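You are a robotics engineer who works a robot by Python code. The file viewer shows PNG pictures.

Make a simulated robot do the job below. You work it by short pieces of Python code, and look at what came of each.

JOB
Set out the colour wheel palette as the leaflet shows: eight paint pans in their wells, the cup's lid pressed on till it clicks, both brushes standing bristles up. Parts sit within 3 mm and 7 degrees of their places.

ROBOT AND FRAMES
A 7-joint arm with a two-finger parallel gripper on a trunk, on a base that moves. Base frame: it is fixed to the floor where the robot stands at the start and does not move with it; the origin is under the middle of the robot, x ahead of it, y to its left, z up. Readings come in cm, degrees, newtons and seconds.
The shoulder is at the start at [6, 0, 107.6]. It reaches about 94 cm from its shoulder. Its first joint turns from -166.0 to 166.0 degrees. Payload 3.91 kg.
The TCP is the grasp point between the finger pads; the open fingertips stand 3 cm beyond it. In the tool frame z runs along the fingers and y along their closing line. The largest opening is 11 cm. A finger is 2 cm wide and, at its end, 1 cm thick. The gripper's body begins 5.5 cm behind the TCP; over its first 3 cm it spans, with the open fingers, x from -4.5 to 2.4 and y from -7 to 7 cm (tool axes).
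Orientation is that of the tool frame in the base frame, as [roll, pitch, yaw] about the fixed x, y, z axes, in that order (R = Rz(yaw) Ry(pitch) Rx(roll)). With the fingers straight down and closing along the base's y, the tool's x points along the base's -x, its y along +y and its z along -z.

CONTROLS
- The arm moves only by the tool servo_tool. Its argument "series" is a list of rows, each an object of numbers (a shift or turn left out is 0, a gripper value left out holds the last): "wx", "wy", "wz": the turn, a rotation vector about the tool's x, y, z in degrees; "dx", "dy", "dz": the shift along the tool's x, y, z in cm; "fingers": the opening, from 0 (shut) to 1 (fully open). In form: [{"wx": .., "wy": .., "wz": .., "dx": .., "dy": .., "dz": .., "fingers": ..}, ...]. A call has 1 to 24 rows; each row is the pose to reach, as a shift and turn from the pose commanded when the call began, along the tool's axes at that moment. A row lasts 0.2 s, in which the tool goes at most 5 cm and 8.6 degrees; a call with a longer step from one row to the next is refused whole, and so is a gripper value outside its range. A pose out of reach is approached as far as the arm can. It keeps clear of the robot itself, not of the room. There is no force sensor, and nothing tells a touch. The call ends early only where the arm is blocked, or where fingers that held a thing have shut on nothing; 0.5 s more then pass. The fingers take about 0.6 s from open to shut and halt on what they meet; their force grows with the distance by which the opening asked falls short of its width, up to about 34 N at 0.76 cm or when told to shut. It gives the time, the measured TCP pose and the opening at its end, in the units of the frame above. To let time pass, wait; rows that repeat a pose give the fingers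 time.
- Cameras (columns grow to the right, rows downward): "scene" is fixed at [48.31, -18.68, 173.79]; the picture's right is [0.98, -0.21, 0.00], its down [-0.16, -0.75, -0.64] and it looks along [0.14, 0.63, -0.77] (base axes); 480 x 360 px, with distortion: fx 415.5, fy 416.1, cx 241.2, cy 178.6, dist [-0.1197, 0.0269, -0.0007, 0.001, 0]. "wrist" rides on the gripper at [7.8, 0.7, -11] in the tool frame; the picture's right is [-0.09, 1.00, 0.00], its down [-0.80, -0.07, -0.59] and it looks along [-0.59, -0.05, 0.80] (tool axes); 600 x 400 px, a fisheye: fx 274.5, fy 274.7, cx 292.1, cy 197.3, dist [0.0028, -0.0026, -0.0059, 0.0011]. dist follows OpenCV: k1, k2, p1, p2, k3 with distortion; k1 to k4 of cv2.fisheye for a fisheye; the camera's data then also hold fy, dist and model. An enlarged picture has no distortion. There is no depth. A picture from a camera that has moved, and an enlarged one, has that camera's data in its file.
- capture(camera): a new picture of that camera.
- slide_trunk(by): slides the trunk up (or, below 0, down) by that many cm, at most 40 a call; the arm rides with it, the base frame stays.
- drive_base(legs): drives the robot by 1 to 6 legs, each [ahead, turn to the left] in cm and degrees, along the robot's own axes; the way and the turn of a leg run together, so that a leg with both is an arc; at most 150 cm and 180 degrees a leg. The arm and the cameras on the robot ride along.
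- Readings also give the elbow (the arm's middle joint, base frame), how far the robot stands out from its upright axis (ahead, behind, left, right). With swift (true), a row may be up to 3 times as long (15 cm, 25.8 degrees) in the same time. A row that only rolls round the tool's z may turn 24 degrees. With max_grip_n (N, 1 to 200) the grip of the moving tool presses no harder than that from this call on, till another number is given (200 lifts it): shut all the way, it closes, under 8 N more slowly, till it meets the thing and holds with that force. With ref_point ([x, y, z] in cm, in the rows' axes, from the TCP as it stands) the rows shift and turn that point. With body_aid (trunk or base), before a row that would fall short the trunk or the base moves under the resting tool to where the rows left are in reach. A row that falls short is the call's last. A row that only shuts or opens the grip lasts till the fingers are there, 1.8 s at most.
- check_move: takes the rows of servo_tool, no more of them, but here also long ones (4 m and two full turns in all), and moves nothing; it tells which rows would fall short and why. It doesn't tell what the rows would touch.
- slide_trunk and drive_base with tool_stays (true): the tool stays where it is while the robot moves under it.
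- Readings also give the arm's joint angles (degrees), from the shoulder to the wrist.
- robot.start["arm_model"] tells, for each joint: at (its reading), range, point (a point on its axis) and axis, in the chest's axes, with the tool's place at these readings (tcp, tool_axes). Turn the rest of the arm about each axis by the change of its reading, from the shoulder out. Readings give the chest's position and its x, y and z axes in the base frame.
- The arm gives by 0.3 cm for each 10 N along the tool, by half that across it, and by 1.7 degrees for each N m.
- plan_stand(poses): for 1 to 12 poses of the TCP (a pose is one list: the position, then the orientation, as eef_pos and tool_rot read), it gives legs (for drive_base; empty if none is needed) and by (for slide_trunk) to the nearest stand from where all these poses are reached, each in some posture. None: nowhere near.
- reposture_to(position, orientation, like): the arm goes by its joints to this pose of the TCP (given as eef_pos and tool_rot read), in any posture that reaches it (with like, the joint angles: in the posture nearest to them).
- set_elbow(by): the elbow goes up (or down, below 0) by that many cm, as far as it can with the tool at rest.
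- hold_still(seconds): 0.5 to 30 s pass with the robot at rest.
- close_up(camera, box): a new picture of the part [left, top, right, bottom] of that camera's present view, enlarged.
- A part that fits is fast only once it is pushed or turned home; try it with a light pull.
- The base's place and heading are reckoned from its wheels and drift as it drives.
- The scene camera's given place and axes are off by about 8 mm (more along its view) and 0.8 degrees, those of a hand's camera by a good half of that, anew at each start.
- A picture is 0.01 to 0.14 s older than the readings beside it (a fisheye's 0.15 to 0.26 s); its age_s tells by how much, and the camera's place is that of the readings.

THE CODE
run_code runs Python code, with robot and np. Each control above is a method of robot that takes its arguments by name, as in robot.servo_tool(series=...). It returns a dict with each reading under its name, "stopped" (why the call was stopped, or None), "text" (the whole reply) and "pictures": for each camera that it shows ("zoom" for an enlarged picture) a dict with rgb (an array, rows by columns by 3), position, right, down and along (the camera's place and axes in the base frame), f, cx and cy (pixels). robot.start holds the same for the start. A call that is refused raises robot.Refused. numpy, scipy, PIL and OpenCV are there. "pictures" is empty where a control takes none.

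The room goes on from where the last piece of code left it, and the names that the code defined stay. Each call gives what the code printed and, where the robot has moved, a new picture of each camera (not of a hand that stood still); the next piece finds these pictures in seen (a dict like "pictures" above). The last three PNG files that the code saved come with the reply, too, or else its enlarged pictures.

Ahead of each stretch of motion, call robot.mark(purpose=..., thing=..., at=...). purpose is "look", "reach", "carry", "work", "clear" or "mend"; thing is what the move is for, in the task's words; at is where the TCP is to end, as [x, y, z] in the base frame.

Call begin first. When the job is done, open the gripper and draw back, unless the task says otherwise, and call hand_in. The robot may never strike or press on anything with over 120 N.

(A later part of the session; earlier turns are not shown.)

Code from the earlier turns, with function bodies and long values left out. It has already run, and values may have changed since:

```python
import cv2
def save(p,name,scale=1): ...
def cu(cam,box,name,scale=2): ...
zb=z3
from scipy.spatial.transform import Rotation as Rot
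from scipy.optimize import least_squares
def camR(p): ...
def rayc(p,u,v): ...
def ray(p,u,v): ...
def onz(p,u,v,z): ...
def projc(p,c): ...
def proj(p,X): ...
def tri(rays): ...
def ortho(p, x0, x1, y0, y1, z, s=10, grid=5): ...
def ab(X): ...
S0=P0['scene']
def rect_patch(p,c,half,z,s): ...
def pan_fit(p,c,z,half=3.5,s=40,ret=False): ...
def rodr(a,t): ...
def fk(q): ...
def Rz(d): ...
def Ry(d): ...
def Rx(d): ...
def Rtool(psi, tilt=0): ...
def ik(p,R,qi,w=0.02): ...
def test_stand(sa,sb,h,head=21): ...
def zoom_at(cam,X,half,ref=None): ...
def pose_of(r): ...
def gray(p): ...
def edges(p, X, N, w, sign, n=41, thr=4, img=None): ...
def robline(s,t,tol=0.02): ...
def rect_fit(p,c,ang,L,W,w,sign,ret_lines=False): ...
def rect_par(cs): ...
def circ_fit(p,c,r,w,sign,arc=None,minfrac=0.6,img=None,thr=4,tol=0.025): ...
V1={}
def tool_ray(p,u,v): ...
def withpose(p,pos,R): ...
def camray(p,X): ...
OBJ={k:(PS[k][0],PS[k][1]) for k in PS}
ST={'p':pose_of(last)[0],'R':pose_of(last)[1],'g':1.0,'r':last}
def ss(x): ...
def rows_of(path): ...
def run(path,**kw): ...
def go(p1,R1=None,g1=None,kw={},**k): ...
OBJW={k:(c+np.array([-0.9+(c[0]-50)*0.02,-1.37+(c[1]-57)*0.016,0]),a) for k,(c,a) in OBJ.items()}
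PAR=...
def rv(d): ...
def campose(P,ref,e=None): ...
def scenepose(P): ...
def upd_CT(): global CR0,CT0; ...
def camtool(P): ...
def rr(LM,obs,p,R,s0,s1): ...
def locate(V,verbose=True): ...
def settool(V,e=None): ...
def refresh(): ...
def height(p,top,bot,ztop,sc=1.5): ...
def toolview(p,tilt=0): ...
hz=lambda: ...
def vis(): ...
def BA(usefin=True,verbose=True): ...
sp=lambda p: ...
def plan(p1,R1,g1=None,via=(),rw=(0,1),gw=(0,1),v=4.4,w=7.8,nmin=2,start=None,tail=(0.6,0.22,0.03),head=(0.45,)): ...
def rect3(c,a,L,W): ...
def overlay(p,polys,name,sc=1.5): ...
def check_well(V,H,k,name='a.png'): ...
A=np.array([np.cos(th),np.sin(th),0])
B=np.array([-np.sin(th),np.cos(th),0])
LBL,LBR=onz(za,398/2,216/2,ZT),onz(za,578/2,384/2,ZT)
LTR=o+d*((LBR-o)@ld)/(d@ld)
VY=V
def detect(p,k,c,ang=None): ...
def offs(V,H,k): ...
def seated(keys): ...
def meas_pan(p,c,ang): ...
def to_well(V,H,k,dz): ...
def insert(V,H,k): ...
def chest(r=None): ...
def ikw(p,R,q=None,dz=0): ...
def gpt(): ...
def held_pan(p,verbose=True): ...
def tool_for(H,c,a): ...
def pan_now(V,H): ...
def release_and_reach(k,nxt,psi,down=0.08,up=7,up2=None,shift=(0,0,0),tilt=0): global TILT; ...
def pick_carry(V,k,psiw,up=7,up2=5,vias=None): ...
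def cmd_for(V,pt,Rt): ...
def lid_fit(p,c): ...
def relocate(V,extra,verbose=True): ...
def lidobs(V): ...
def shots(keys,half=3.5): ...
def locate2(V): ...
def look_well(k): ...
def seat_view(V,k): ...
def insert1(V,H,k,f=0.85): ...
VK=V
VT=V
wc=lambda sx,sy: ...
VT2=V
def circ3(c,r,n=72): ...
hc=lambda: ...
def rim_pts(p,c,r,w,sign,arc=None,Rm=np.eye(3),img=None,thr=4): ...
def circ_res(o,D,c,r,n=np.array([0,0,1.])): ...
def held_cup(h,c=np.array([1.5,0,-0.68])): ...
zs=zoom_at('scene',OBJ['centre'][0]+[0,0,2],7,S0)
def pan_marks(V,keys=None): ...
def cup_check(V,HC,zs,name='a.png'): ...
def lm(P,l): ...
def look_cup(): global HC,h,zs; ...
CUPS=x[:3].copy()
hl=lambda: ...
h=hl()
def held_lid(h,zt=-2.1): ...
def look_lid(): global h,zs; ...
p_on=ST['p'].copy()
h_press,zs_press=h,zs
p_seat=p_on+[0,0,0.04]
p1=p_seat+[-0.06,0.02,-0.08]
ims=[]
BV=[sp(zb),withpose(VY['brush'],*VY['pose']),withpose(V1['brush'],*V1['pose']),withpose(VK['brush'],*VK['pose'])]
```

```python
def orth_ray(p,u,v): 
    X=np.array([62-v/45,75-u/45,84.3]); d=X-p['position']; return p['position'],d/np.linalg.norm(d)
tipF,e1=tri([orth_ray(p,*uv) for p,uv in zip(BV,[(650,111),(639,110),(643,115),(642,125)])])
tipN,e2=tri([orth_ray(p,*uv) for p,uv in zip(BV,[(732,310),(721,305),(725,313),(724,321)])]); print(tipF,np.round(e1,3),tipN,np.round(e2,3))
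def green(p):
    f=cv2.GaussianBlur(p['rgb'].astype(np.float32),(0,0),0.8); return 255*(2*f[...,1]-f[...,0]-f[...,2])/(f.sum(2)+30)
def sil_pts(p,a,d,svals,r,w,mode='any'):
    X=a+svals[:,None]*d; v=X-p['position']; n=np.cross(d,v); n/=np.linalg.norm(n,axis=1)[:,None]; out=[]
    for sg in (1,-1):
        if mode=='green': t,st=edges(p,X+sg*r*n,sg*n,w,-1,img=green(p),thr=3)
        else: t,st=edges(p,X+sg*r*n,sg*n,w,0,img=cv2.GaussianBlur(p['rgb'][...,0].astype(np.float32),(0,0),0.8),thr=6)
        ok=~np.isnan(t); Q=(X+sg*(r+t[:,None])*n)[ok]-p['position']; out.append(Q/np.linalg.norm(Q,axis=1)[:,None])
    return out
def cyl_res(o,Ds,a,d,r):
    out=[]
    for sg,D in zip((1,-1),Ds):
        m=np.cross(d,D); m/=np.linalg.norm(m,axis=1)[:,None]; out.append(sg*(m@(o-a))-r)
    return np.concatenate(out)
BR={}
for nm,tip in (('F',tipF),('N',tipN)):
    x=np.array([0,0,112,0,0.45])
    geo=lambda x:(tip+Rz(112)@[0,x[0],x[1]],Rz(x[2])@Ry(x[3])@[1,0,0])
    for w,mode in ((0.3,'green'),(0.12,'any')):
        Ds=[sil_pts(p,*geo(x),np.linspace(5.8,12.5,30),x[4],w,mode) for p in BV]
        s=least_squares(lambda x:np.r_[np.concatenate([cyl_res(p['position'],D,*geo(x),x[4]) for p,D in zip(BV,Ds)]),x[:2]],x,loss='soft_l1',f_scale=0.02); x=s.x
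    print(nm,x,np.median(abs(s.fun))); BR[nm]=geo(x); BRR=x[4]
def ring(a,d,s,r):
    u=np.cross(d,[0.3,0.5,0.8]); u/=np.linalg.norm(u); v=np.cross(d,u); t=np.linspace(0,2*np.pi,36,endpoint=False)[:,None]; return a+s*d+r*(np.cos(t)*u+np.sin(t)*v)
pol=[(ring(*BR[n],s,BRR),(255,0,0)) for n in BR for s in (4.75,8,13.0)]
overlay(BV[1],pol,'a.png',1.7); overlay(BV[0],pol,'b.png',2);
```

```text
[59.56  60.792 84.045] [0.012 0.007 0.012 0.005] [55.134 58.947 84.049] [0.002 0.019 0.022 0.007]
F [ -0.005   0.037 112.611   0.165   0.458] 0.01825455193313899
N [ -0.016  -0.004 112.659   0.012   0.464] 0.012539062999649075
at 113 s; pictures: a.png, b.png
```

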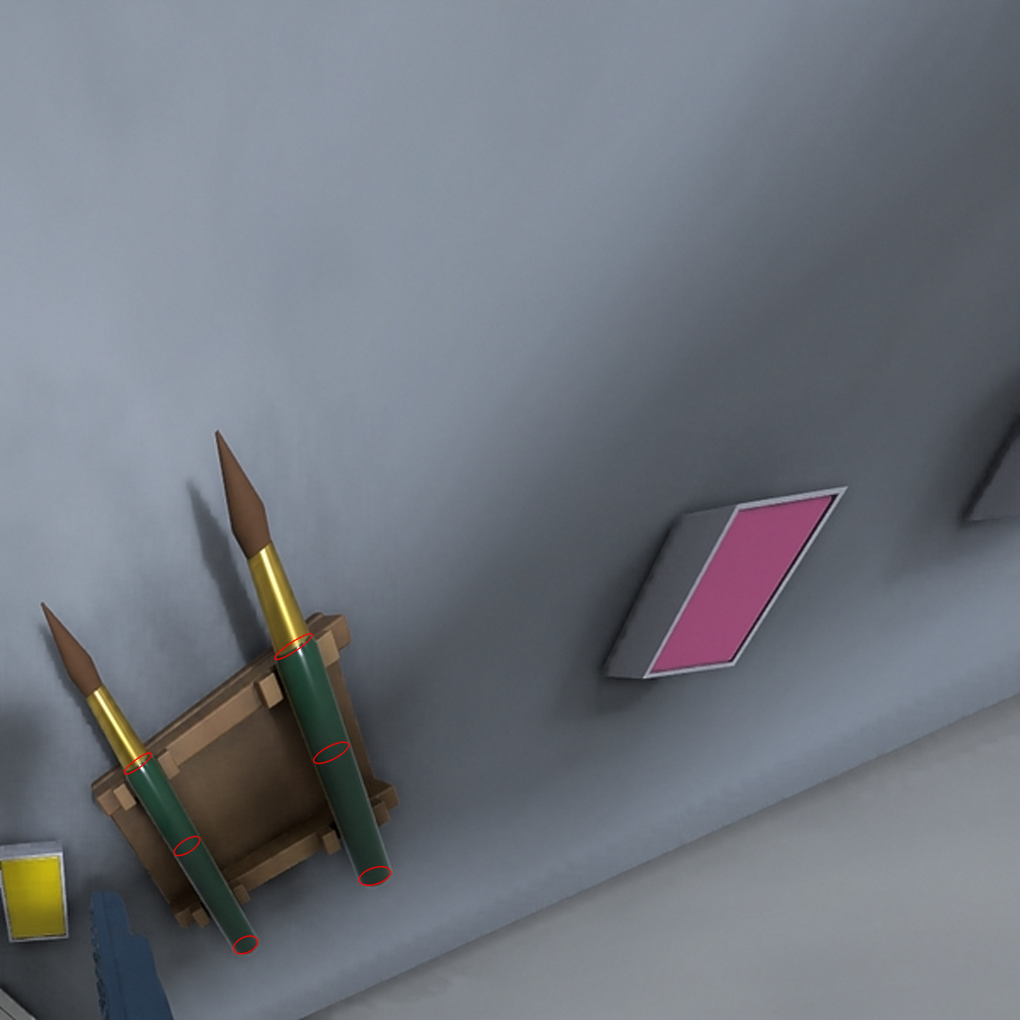

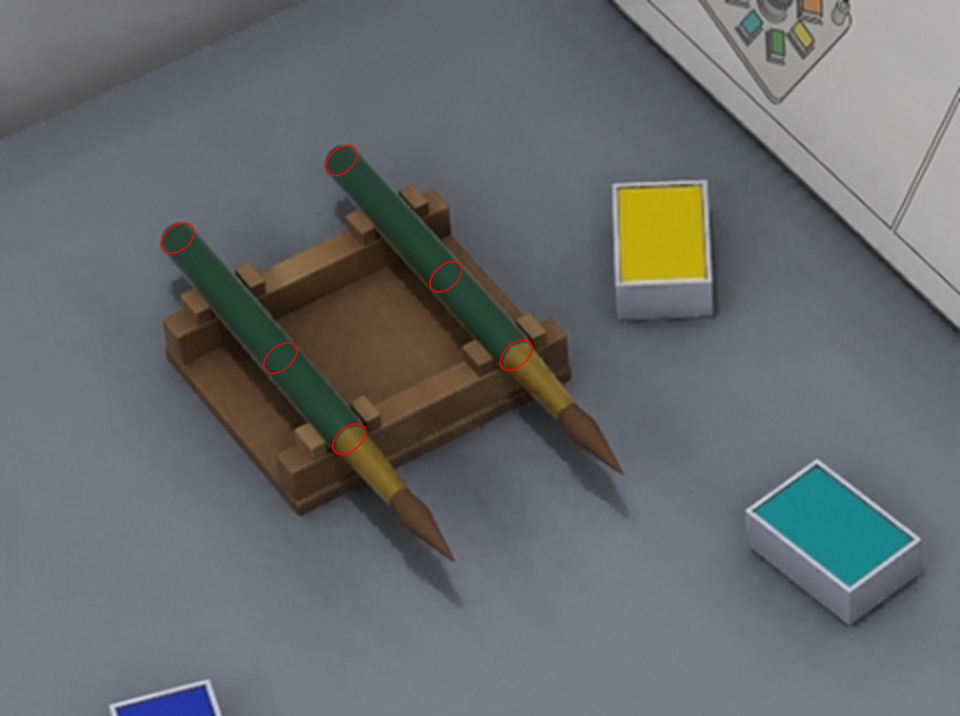

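```python
BPSI=112.65; GS=8.0; GZ=2.2
def brush_grasp(n):
    a,d=BR[n]; R=Rtool(BPSI,45); g=a+GS*d; g[2]=84.05; return g-R[:,2]*GZ,R
OBST={'cup':np.vstack([circ3(CUPS+[0,0,0.3],r,16) for r in (1,2.8)]),'sockL':circ3(OBJW['sockL'][0],1.05,12),'sockR':circ3(OBJW['sockR'][0],1.05,12),
      'leaflet':np.array([LBR+u*(LBL-LBR)+v*(LTR-LBR) for u in np.linspace(0,1,44) for v in np.linspace(0,1,30)]),
      'wall':np.array([a*A+54.3*B+[0,0,z] for a in np.arange(40,100,1.) for z in np.arange(82,125,1.)])}
def boxd(Q,lo,hi): return np.linalg.norm(np.maximum(0,np.maximum(np.array(lo)-Q,Q-np.array(hi))),axis=1).min()
def clearance(path):
    out={}
    for k,O in OBST.items():
        best=(1e9,)
        for i,(p,R,g) in enumerate(path):
            Q=(O-p)@R; w=max(g*5.5,0.45)
            for nm,lo,hi in [('f1',(-1,w,-5.5),(1,w+1.5,3)),('f2',(-1,-w-1.5,-5.5),(1,-w,3)),('body',(-2.5,-6.2,-11),(2.5,6.2,-5.5)),('box',(-4.6,-2.5,-11),(0,2.5,-5.5)),('cam',(5.5,-1.5,-14.5),(11,3,-9)),('wrist',(-5.5,-5.5,-26),(5.5,5.5,-11))]:
                d=boxd(Q,lo,hi)
                if d<best[0]: best=(round(float(d),1),nm,i)
        out[k]=best
    return out
robot.mark(purpose='clear',thing="cup's lid",at=(ST['p']+[0,0,4]).tolist())
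run([(ST['p'],ST['R'],6.6/11)])
pg,Rg=brush_grasp('N'); tgt=pg+[0,0,2.3]
path=plan(tgt,Rg,2.6/11,via=[ST['p']+[0,0,8],tgt+[0,0,7]],rw=(0.15,0.92),gw=(0.25,0.7),tail=(0.6,0.25,0.05,0.003))
ck=robot.check_move(series=rows_of(path+[(pg,Rg,0.25)]))['text']; cl=clearance(path[1:]+[(pg,Rg,0.25)]); print(len(path),ck,cl)
assert 'short' not in ck and min(v[0] for v in cl.values())>1
robot.mark(purpose='reach',thing='first brush',at=pg.tolist())
run(path)
V=shots(vis()); locate(V); V['brush']=zoom_at('wrist',BR['N'][0]+6*BR['N'][1],7,V['ref'])
overlay(withpose(V['brush'],*V['pose']),pol,'a.png')
zcup2=zoom_at('scene',OBJ['centre'][0]+[0,0,2],7,S0); save(zcup2,'b.png',2)
print(lid_fit(sp(zcup2),CUPS+[0,0,0.25]),OBJW['centre'])
```

```text
t 113.8 pos [62.49 36.35 88.98] err [ 0.    -0.045 -0.063] [-0.08  0.14  0.11] grip 6.59 q [10.1, 39.5, -35.8, 113.8, 36.3, 38.6, -73.2] chest [15.07, 17.61, 107.65]
15 every row is in reach {'cup': (2.9, 'f2', 0), 'sockL': (5.9, 'cam', 14), 'sockR': (9.8, 'f2', 0), 'leaflet': (10.8, 'body', 14), 'wall': (10.6, 'f2', 11)}
t 117.0 pos [52.71 64.95 87.85] err [ 0.045  0.05  -0.056] [-0.17  0.16  0.06] grip 2.49 q [21.6, 45.4, 2.3, 106.9, 73.4, 44.1, -139.6] chest [15.07, 17.61, 107.68]
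seen [] rms 0.00 e [0. 0. 0. 0. 0. 0.] 
 tool [52.716 64.843 87.911] vs cmd [ 0.051 -0.057  0.006] [-0.164  0.128 -0.021]
(array([62.498, 36.397, 87.012]), np.float64(2.736233562728669), np.float64(0.9830508474576272)) (array([62.557, 36.417, 83.902]), np.float64(21.750203030117632))
at 117 s; pictures: scene, wrist, a.png, b.png
```

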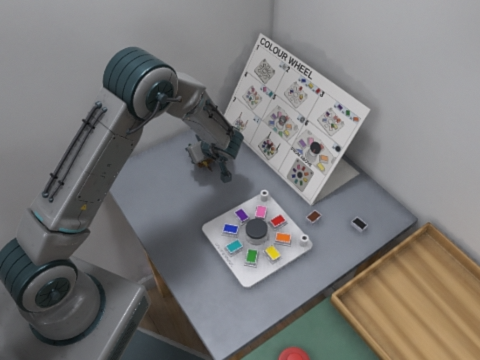

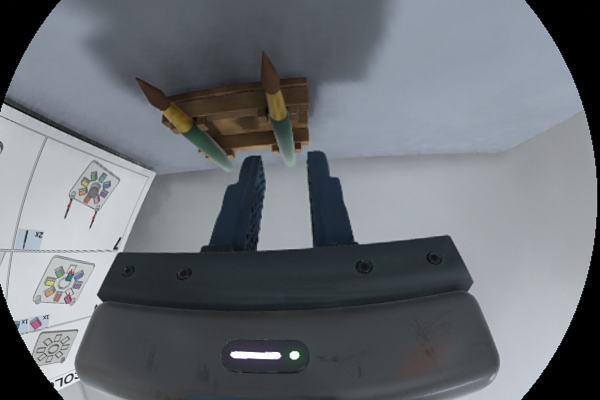

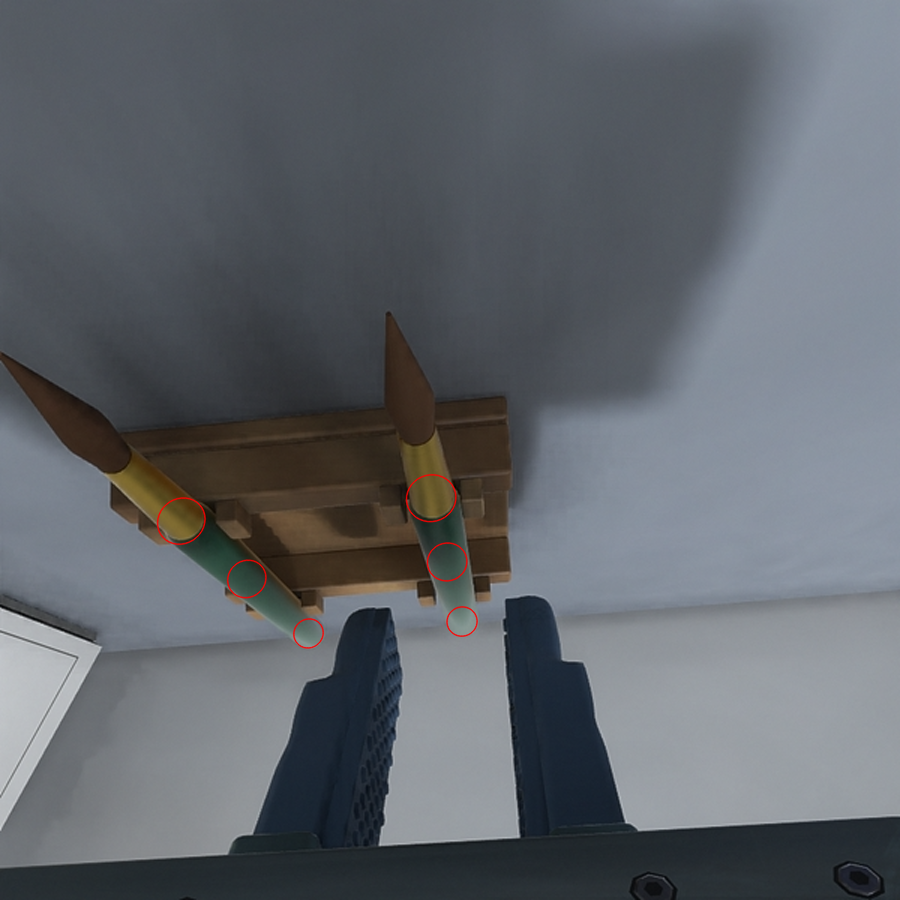

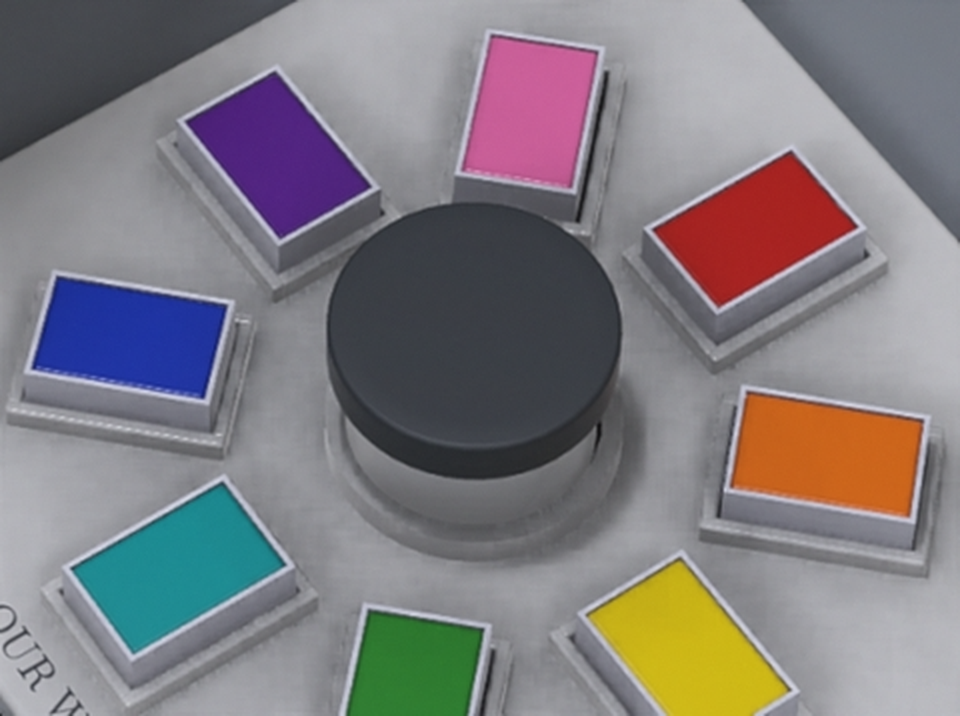

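```python
def grip_brush(n,dx=-0.03):
    pg,Rg=brush_grasp(n); p1=pg+[dx,0,0]
    r=run(plan(p1,Rg,v=1.6,tail=(0.7,0.25))+[(p1,Rg,0.0)],max_grip_n=20)
    V=shots([]); locate(V,False); V['brush']=hb(); V['wide']=zoom_at('wrist',BR[n][0]+6*BR[n][1],7,V['ref'])
    overlay(withpose(V['brush'],*V['pose']),pol+[(ring(*BR[n],0,0.03),(255,255,0))],'a.png'); return V
hb=lambda: robot.close_up(camera='wrist',box=[225,85,345,205])['pictures']['zoom']
VB=grip_brush('N')
overlay(withpose(VB['wide'],*VB['pose']),pol+[(ring(*BR['F'],0,0.03),(255,255,0))],'b.png');
```

```text
t 118.9 pos [52.63 64.97 85.76] err [-0.005  0.07   0.154] [-0.17  0.16  0.06] grip 0.89 q [21.4, 48.1, 2.1, 106.3, 75.6, 43.7, -142.6] chest [15.08, 17.61, 107.64]
at 119 s; pictures: scene, wrist, a.png, b.png
```

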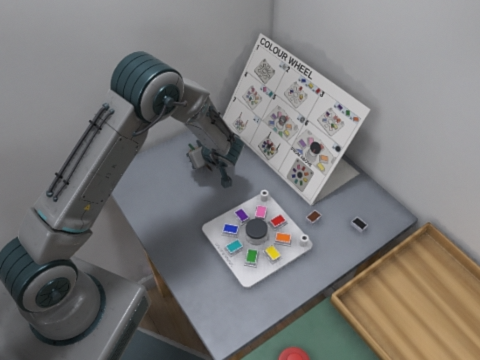

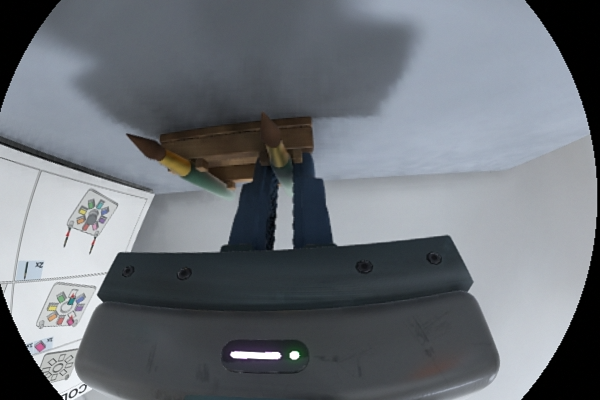

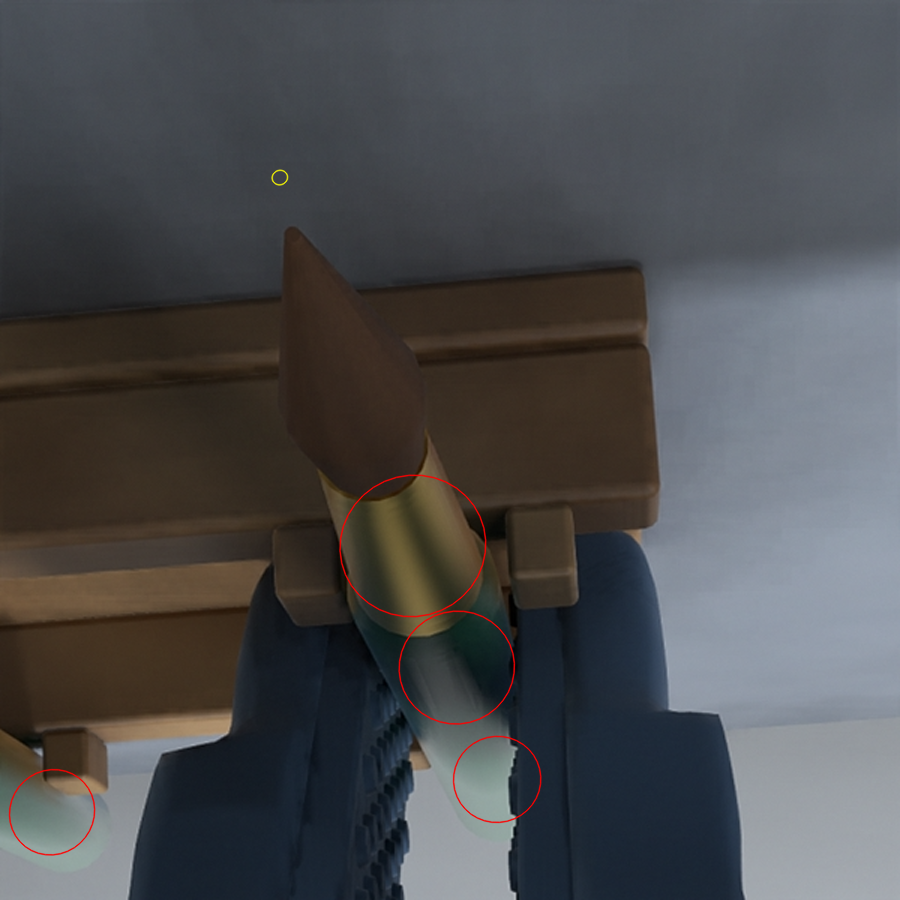

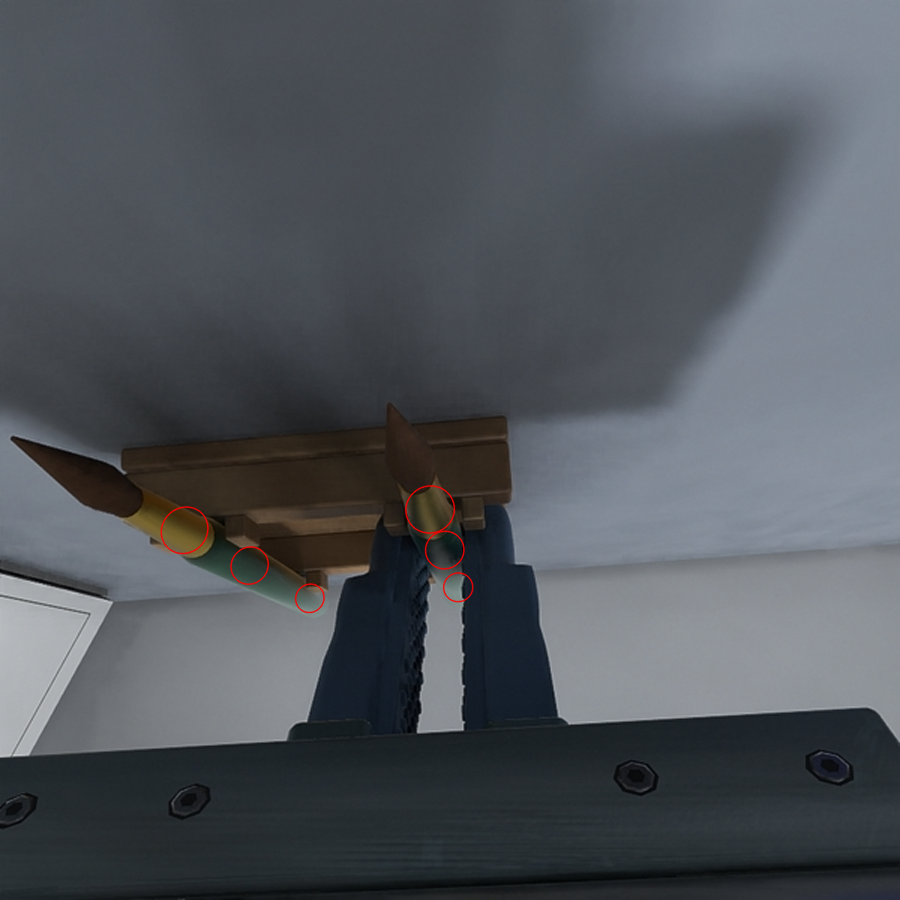

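```python
dn=np.array([-1,0,1])/np.sqrt(2); an=np.array([0,0,GZ])-GS*dn
def held_brush(p,tip,butt,sc=1.5,ds=0.0):
    ct,cr=camtool(PAR); d1=cr@rayc(p,(tip[0]+.5)/sc-.5,(tip[1]+.5)/sc-.5); d2=cr@rayc(p,(butt[0]+.5)/sc-.5,(butt[1]+.5)/sc-.5)
    T=ct+d1*((an-ct)@dn+ds)/(d1@dn); Bt=ct+d2*((an-ct)@dn+13+ds)/(d2@dn); d=(Bt-T)/np.linalg.norm(Bt-T)
    print('tip',T,'butt',Bt,'nominal',an,an+13*dn,'lean',np.degrees(np.cross(dn,d))); return Bt,d
HB=held_brush(VB['brush'],(291,232),(491,796))
def brush_pose(HB,sock,dz,psi=BPSI):
    R=Rtool(psi,-45); d=R@HB[1]; ax=np.cross(d,[0,0,-1]); R=Rot.from_rotvec(ax).as_matrix()@R
    return OBJW[sock][0]+[0,0,dz]-R@HB[0],R
def carry_brush(HB,sock,name,up=9,up2=5):
    tgt,Rt=brush_pose(HB,sock,0.7); tgt=tgt+[0.05,0,0]
    path=plan(tgt,Rt,via=[ST['p']+[0,0,up],tgt+[0,0,up2]],rw=(0.08,0.92),tail=(0.6,0.25,0.05,0.003),head=(0.3,0.7))
    ck=robot.check_move(series=rows_of(path+[(tgt-[0,0,3.3],Rt,0)]))['text']; cl=clearance(path); print(len(path),ck,cl)
    bd={k:round(min(np.linalg.norm(O-(p+R@(HB[0]-s*HB[1])),axis=1).min() for p,R,g in path for s in range(0,14)),1) for k,O in OBST.items() if k!=sock}; print(bd)
    print('butt z',[round((p+R@HB[0])[2],1) for p,R,g in path])
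    assert 'short' not in ck and min(v[0] for v in cl.values())>1.5 and min(bd.values())>1.8
    robot.mark(purpose='carry',thing=name,at=(tgt-[0,0,3.3]).tolist())
    run(path); ST['r']=robot.hold_still(seconds=0.5)
def look_brush(HB,sock):
    V=shots(['sockL','sockR','brown','black']); V.pop(sock,None); locate(V); relocate(V,pan_marks(V)); V['brush']=hb()
    pt,Rt=V['tool']; bt=pt+Rt@HB[0]; d=Rt@HB[1]; c=OBJW[sock][0]; print('butt - socket top',bt-c,'dir',d)
    pl=[(ring(bt,d,0,0.44),(255,0,0)),(ring(bt,d,-13,0.03),(255,255,0)),(ring(bt,d,-8.25,0.44),(255,0,0)),(circ3(c,0.55),(0,255,0)),(circ3(c,1.045),(0,255,0))]
    V['zs']=zoom_at('scene',OBJ[sock][0]+[0,0,5],7,S0)
    overlay(withpose(V['brush'],*V['pose']),pl,'a.png'); overlay(sp(V['zs']),pl,'b.png',2.5); return V,bt-c
carry_brush(HB,'sockR','first brush',up=11,up2=6)
V,o=look_brush(HB,'sockR')
```

```text
tip [ 5.652  0.011 -3.462] butt [-3.533 -0.093  5.738] nominal [ 5.657  0.    -3.457] [-3.536  0.     5.736] lean [0.322 0.049 0.322]
18 every row is in reach {'cup': (6.4, 'f1', 11), 'sockL': (6.4, 'cam', 0), 'sockR': (4.4, 'f2', 16), 'leaflet': (9.9, 'body', 17), 'wall': (10.8, 'f2', 0)}
{'cup': np.float64(4.9), 'sockL': np.float64(4.3), 'leaflet': np.float64(13.2), 'wall': np.float64(7.1)}
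butt z [np.float64(85.3), np.float64(87.7), np.float64(89.4), np.float64(89.9), np.float64(90.1), np.float64(90.1), np.float64(90.1), np.float64(90.0), np.float64(89.9), np.float64(89.7), np.float64(89.6), np.float64(89.5), np.float64(89.2), np.float64(88.7), np.float64(87.6), np.float64(86.7), np.float64(86.5), np.float64(86.5)]
t 122.8 pos [72.84 33.23 92.97] err [-0.036  0.075 -0.068] [-0.09  0.08 -0.12] grip 0.89 q [-5.2, 58.8, -53.2, 95.7, -2.4, 42.7, -85.8] chest [15.08, 17.62, 107.64]
seen ['black'] rms 0.46 e [-0.063  0.098 -0.     0.024  0.014  0.049] 
 tool [72.893 33.14  93.043] vs cmd [ 0.017 -0.015  0.005] [ 0.044  0.164 -0.135]
pans ['yellow']
e [-0.084  0.118 -0.005  0.005 -0.024  0.012] rms 0.2612164479182686 vs cmd [ 0.004 -0.001  0.002]
butt - socket top [0.035 0.001 0.7  ] dir [-0.002  0.    -1.   ]
at 123 s; pictures: scene, wrist, a.png, b.png
```

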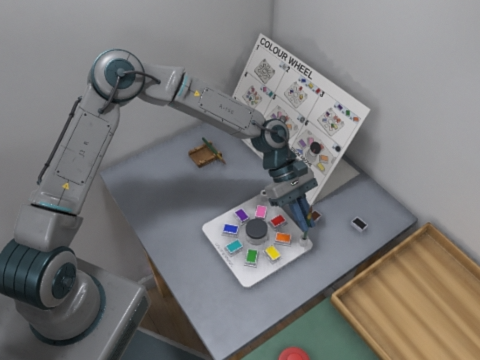

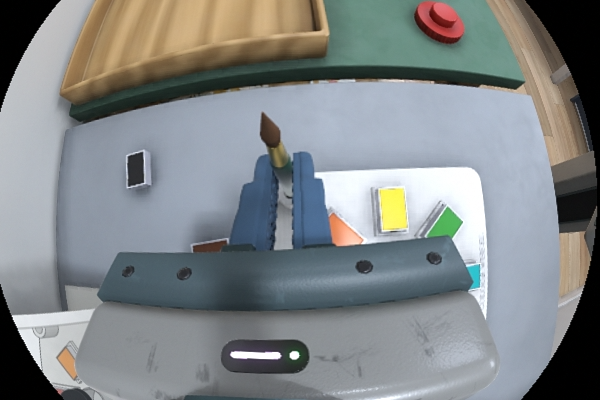

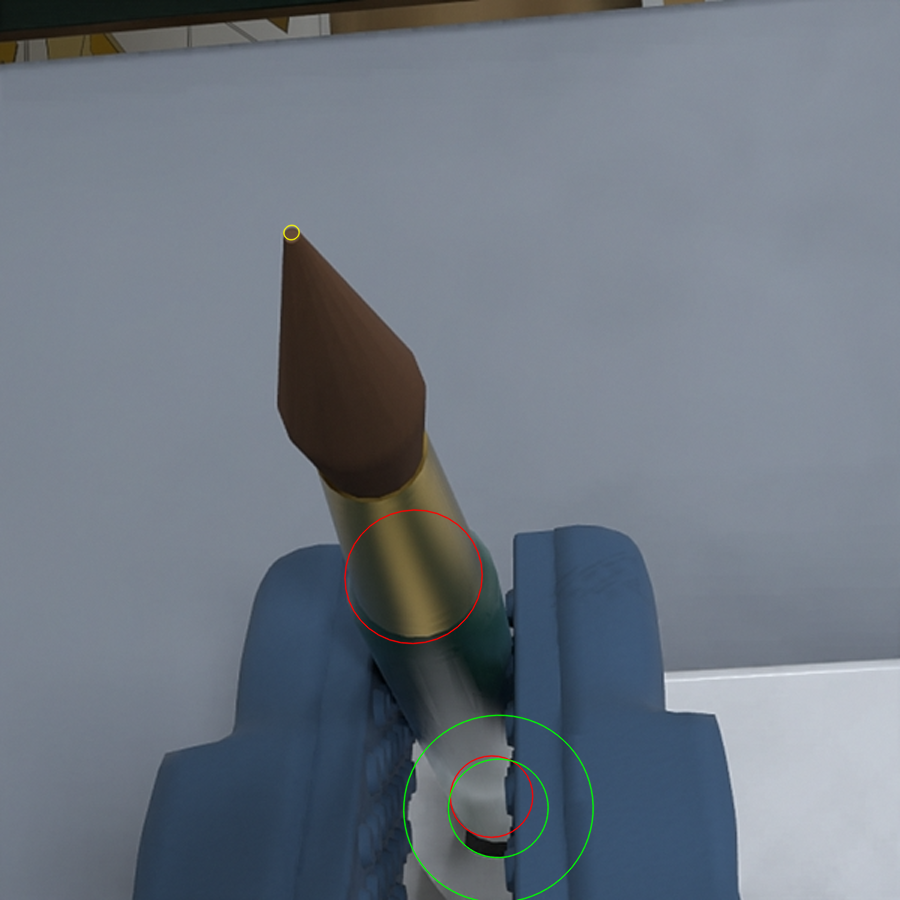

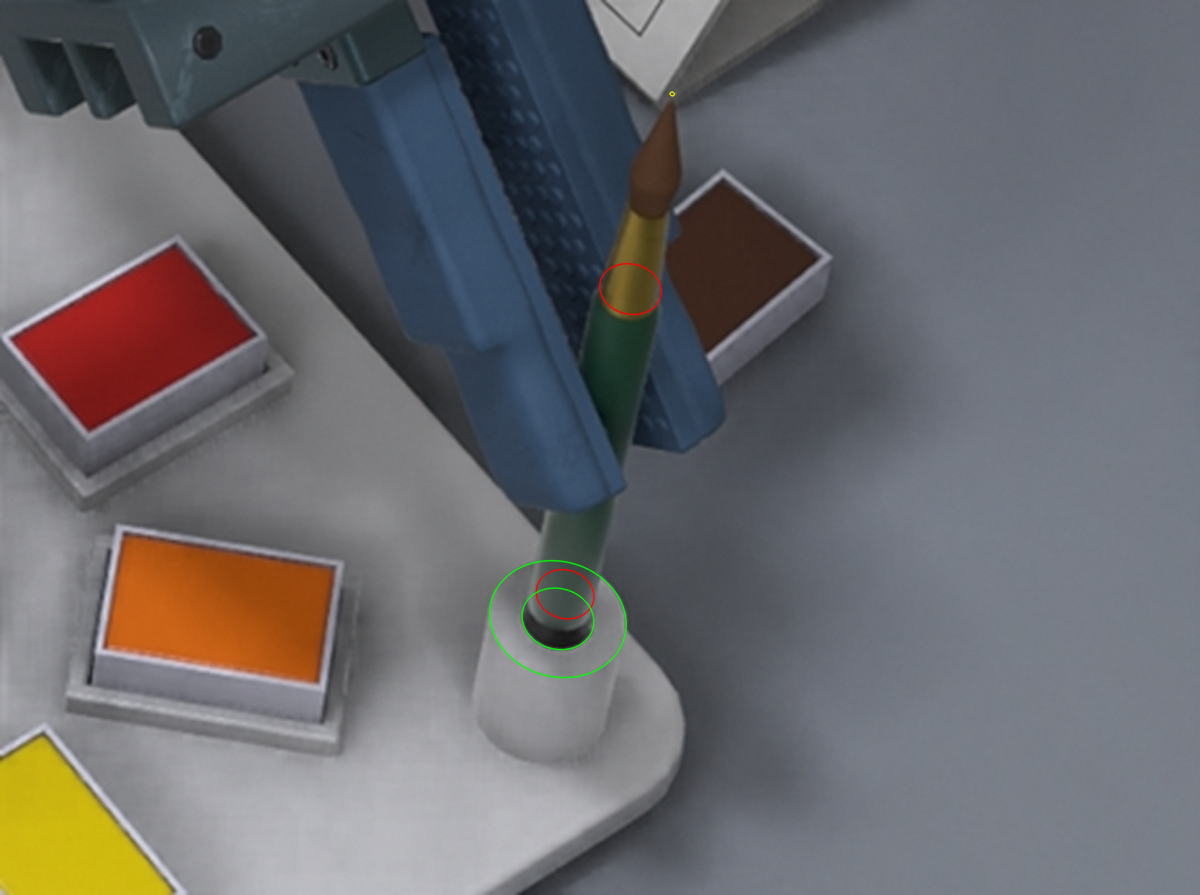

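```python
p1=ST['p']+[-0.015,0.02,-2.95]
go(p1,None,head=(0.35,0.6,0.9,1,1),tail=(0.7,0.25,0.02))
V,o=look_brush(HB,'sockR')
```

```text
t 125.0 pos [72.88 33.18 90.02] err [ 0.019  0.005 -0.068] [-0.06  0.02 -0.14] grip 0.89 q [-4.3, 61.6, -51.6, 95.5, -1.8, 40.7, -84.1] chest [15.08, 17.61, 107.64]
seen ['black'] rms 0.39 e [-0.03   0.109 -0.005  0.051  0.029  0.019] 
 tool [72.843 33.177 90.204] vs cmd [-0.018  0.002  0.116] [-0.021  0.013 -0.092]
pans ['yellow']
e [-0.041  0.143  0.001  0.011  0.021 -0.041] rms 0.2188039072891848 vs cmd [-0.029  0.025  0.123]
butt - socket top [ 0.002  0.036 -2.125] dir [-0.    -0.001 -1.   ]
at 125 s; pictures: scene, wrist, a.png, b.png
```

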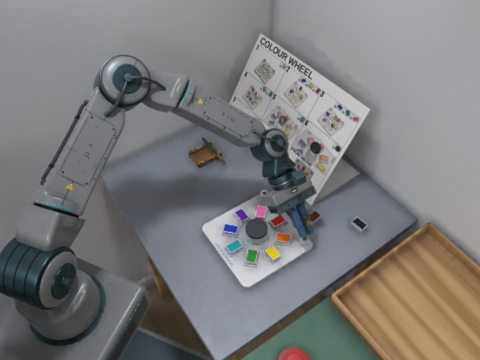

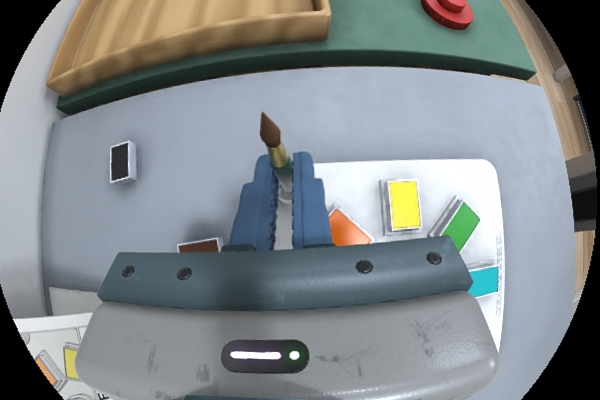

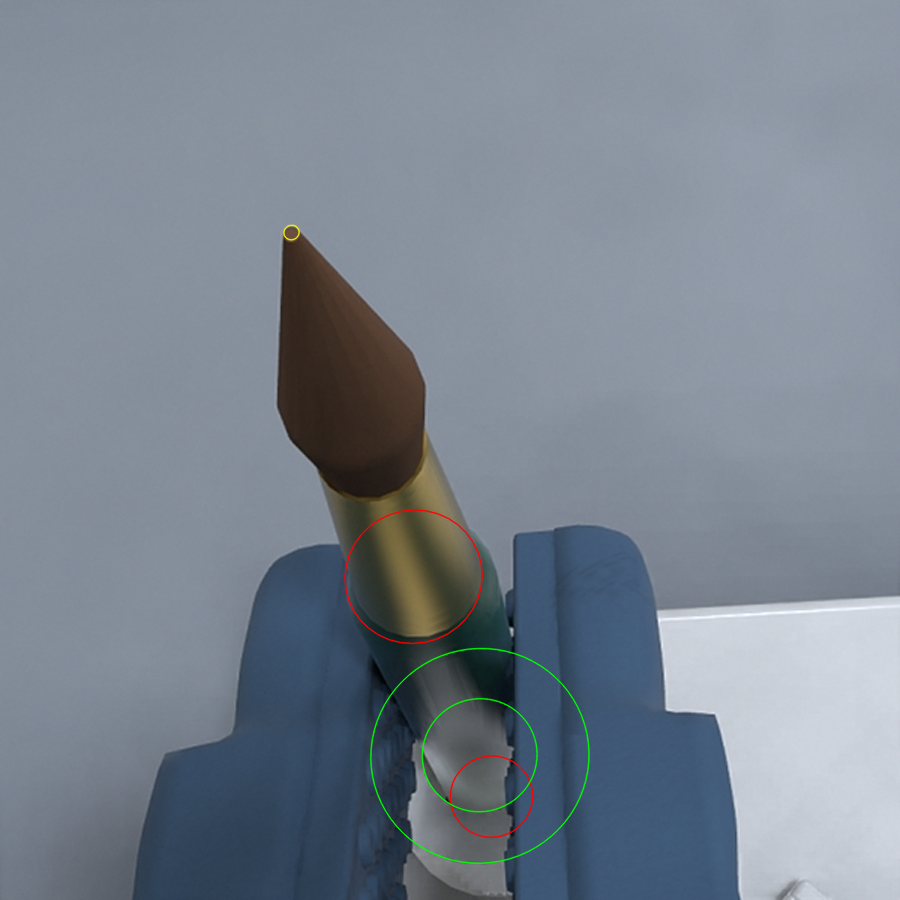

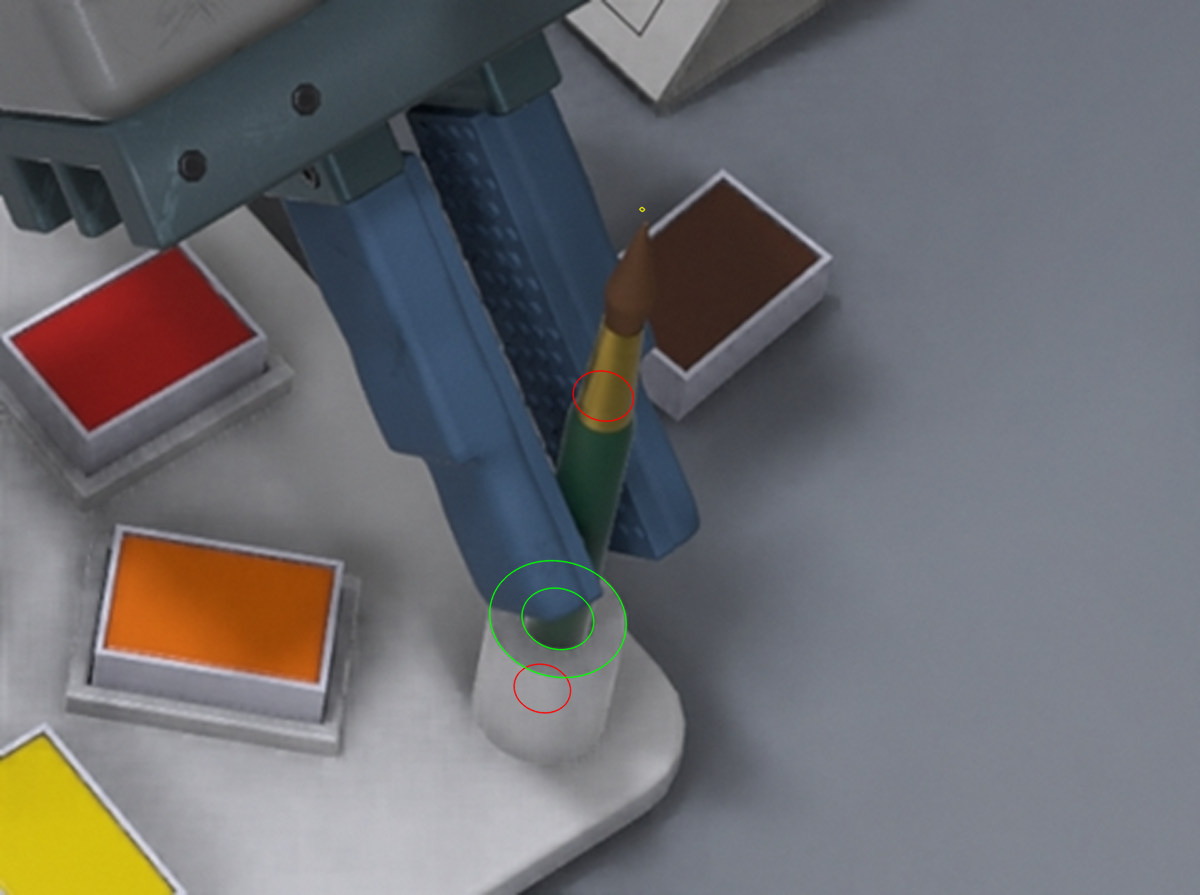

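```python
OBST['brushR']=np.vstack([circ3(OBJW['sockR'][0]+[0,0,z],0.5+0.05*z,8) for z in np.arange(0,11,0.7)])
def release_brush(name,down=0.25):
    p=ST['p']-[0,0,down]; run([(p+[0,0,down*0.3],ST['R'],0.0),(p,ST['R'],0.0)])
    robot.mark(purpose='clear',thing=name,at=(p-4*ST['R'][:,2]).tolist())
    run([(p,ST['R'],2.6/11)])
release_brush('first brush')
pg,Rg=brush_grasp('F'); tgt=pg+[0,0,2.3]
path=plan(tgt,Rg,2.6/11,via=[ST['p']-7*ST['R'][:,2],tgt+[0,0,8]],rw=(0.15,0.95),tail=(0.6,0.25,0.05,0.003),head=(0.35,0.7))
ck=robot.check_move(series=rows_of(path+[(pg,Rg,0.25)]))['text']; cl=clearance(path[2:]+[(pg,Rg,0.25)]); print(len(path),ck,cl,clearance(path[:2])['brushR'])
assert 'short' not in ck and min(v[0] for v in cl.values())>1.5
robot.mark(purpose='reach',thing='second brush',at=pg.tolist())
run(path)
V=shots([]); locate(V,False); V['brush']=zoom_at('wrist',BR['F'][0]+6*BR['F'][1],7,V['ref'])
overlay(withpose(V['brush'],*V['pose']),pol[:3],'a.png')
save(zoom_at('scene',OBJ['sockR'][0]+[0,0,5],9,S0),'b.png',2)
```

```text
t 125.5 pos [72.87 33.17 90.01] err [ 0.009 -0.005  0.172] [-0.03 -0.05 -0.17] grip 0.89 q [-4.3, 61.6, -51.5, 95.6, -1.8, 40.5, -84.0] chest [15.05, 17.62, 107.65]
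t 126.1 pos [72.81 33.04 89.86] err [-0.051 -0.135  0.022] [-0.01 -0.11 -0.1 ] grip 2.59 q [-4.3, 61.8, -51.5, 95.6, -1.8, 40.3, -83.9] chest [15.07, 17.61, 107.63]
18 every row is in reach {'cup': (3.6, 'f1', 0), 'sockL': (3.6, 'cam', 16), 'sockR': (8.0, 'f2', 0), 'leaflet': (6.7, 'body', 16), 'wall': (10.5, 'f2', 13), 'brushR': (6.2, 'f2', 0)} (0.7, 'f2', 0)
t 129.9 pos [57.08 66.64 87.99] err [-0.007 -0.103  0.084] [-0.18 -0.08  0.15] grip 2.59 q [22.9, 49.3, 2.7, 96.8, 66.6, 46.3, -131.7] chest [15.04, 17.42, 107.59]
at 130 s; pictures: scene, wrist, a.png, b.png
```

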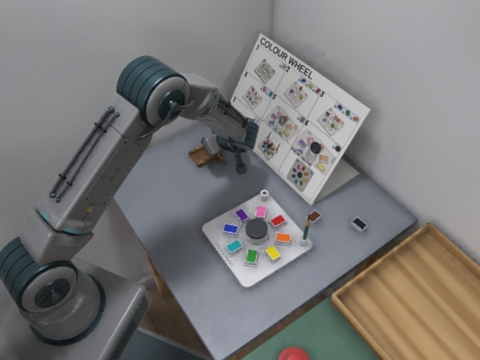

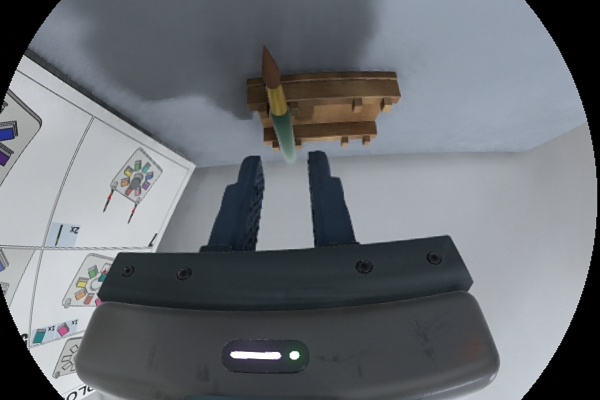

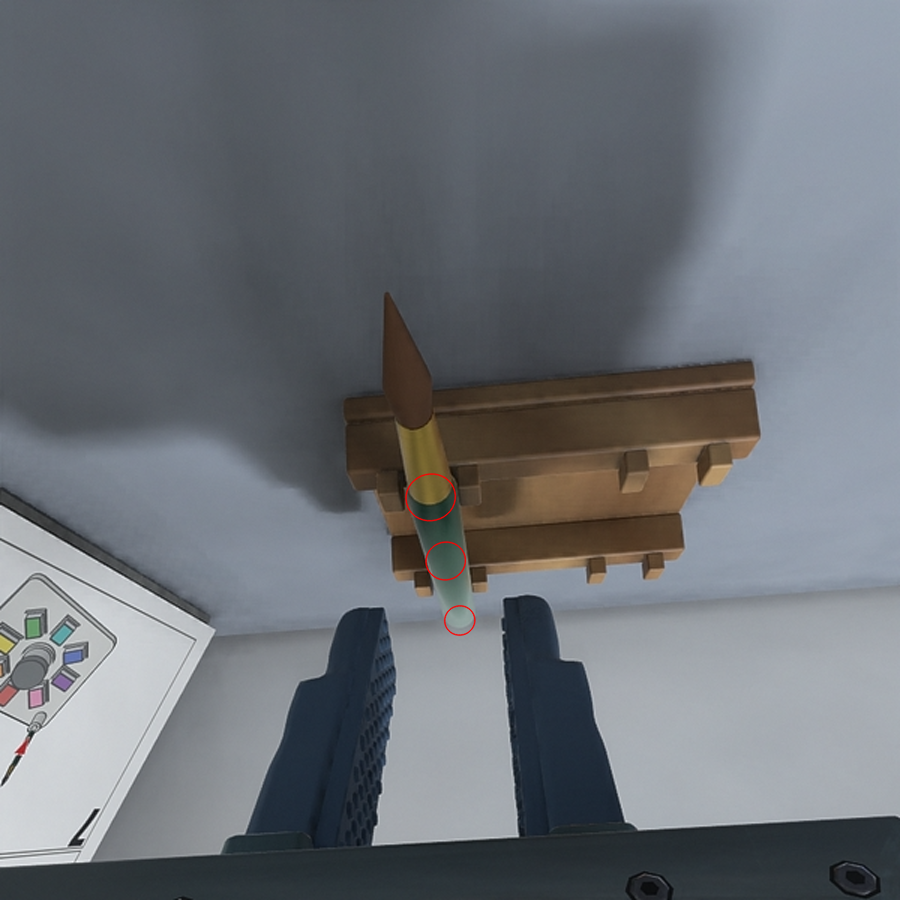

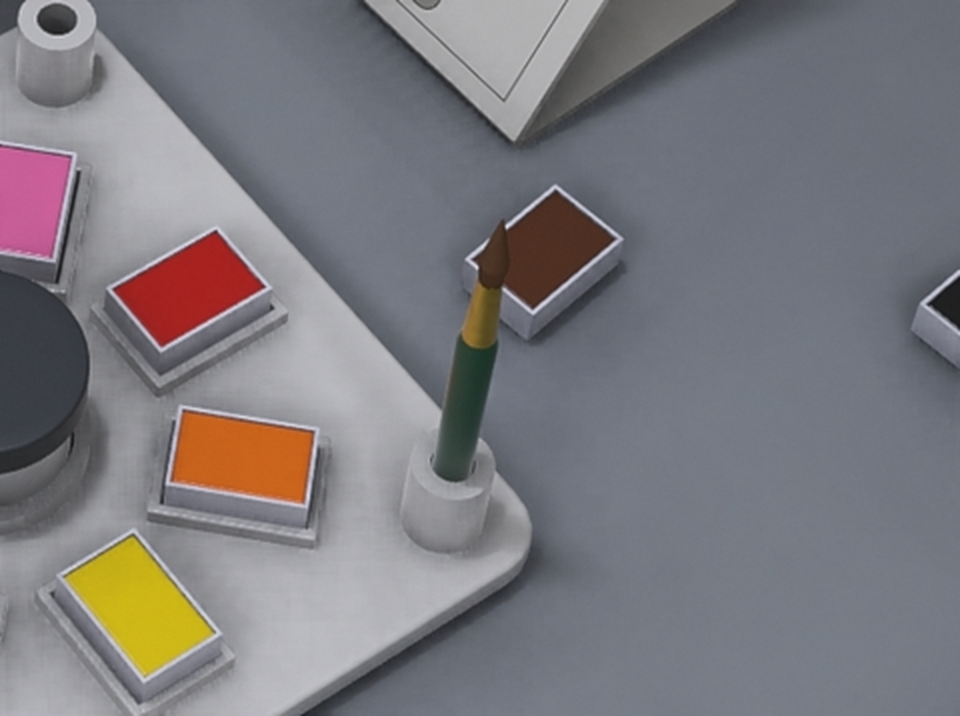

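```python
VB2=grip_brush('F',dx=0.0)
save(VB2['brush'],'b.png',1.5)
```

```text
t 131.9 pos [57.13 66.69 85.54] err [ 0.043 -0.053 -0.066] [-0.21 -0.01  0.02] grip 0.89 q [23.5, 52.2, 3.6, 96.0, 67.7, 45.0, -134.1] chest [15.03, 17.41, 107.6]
at 132 s; pictures: scene, wrist, a.png, b.png
```

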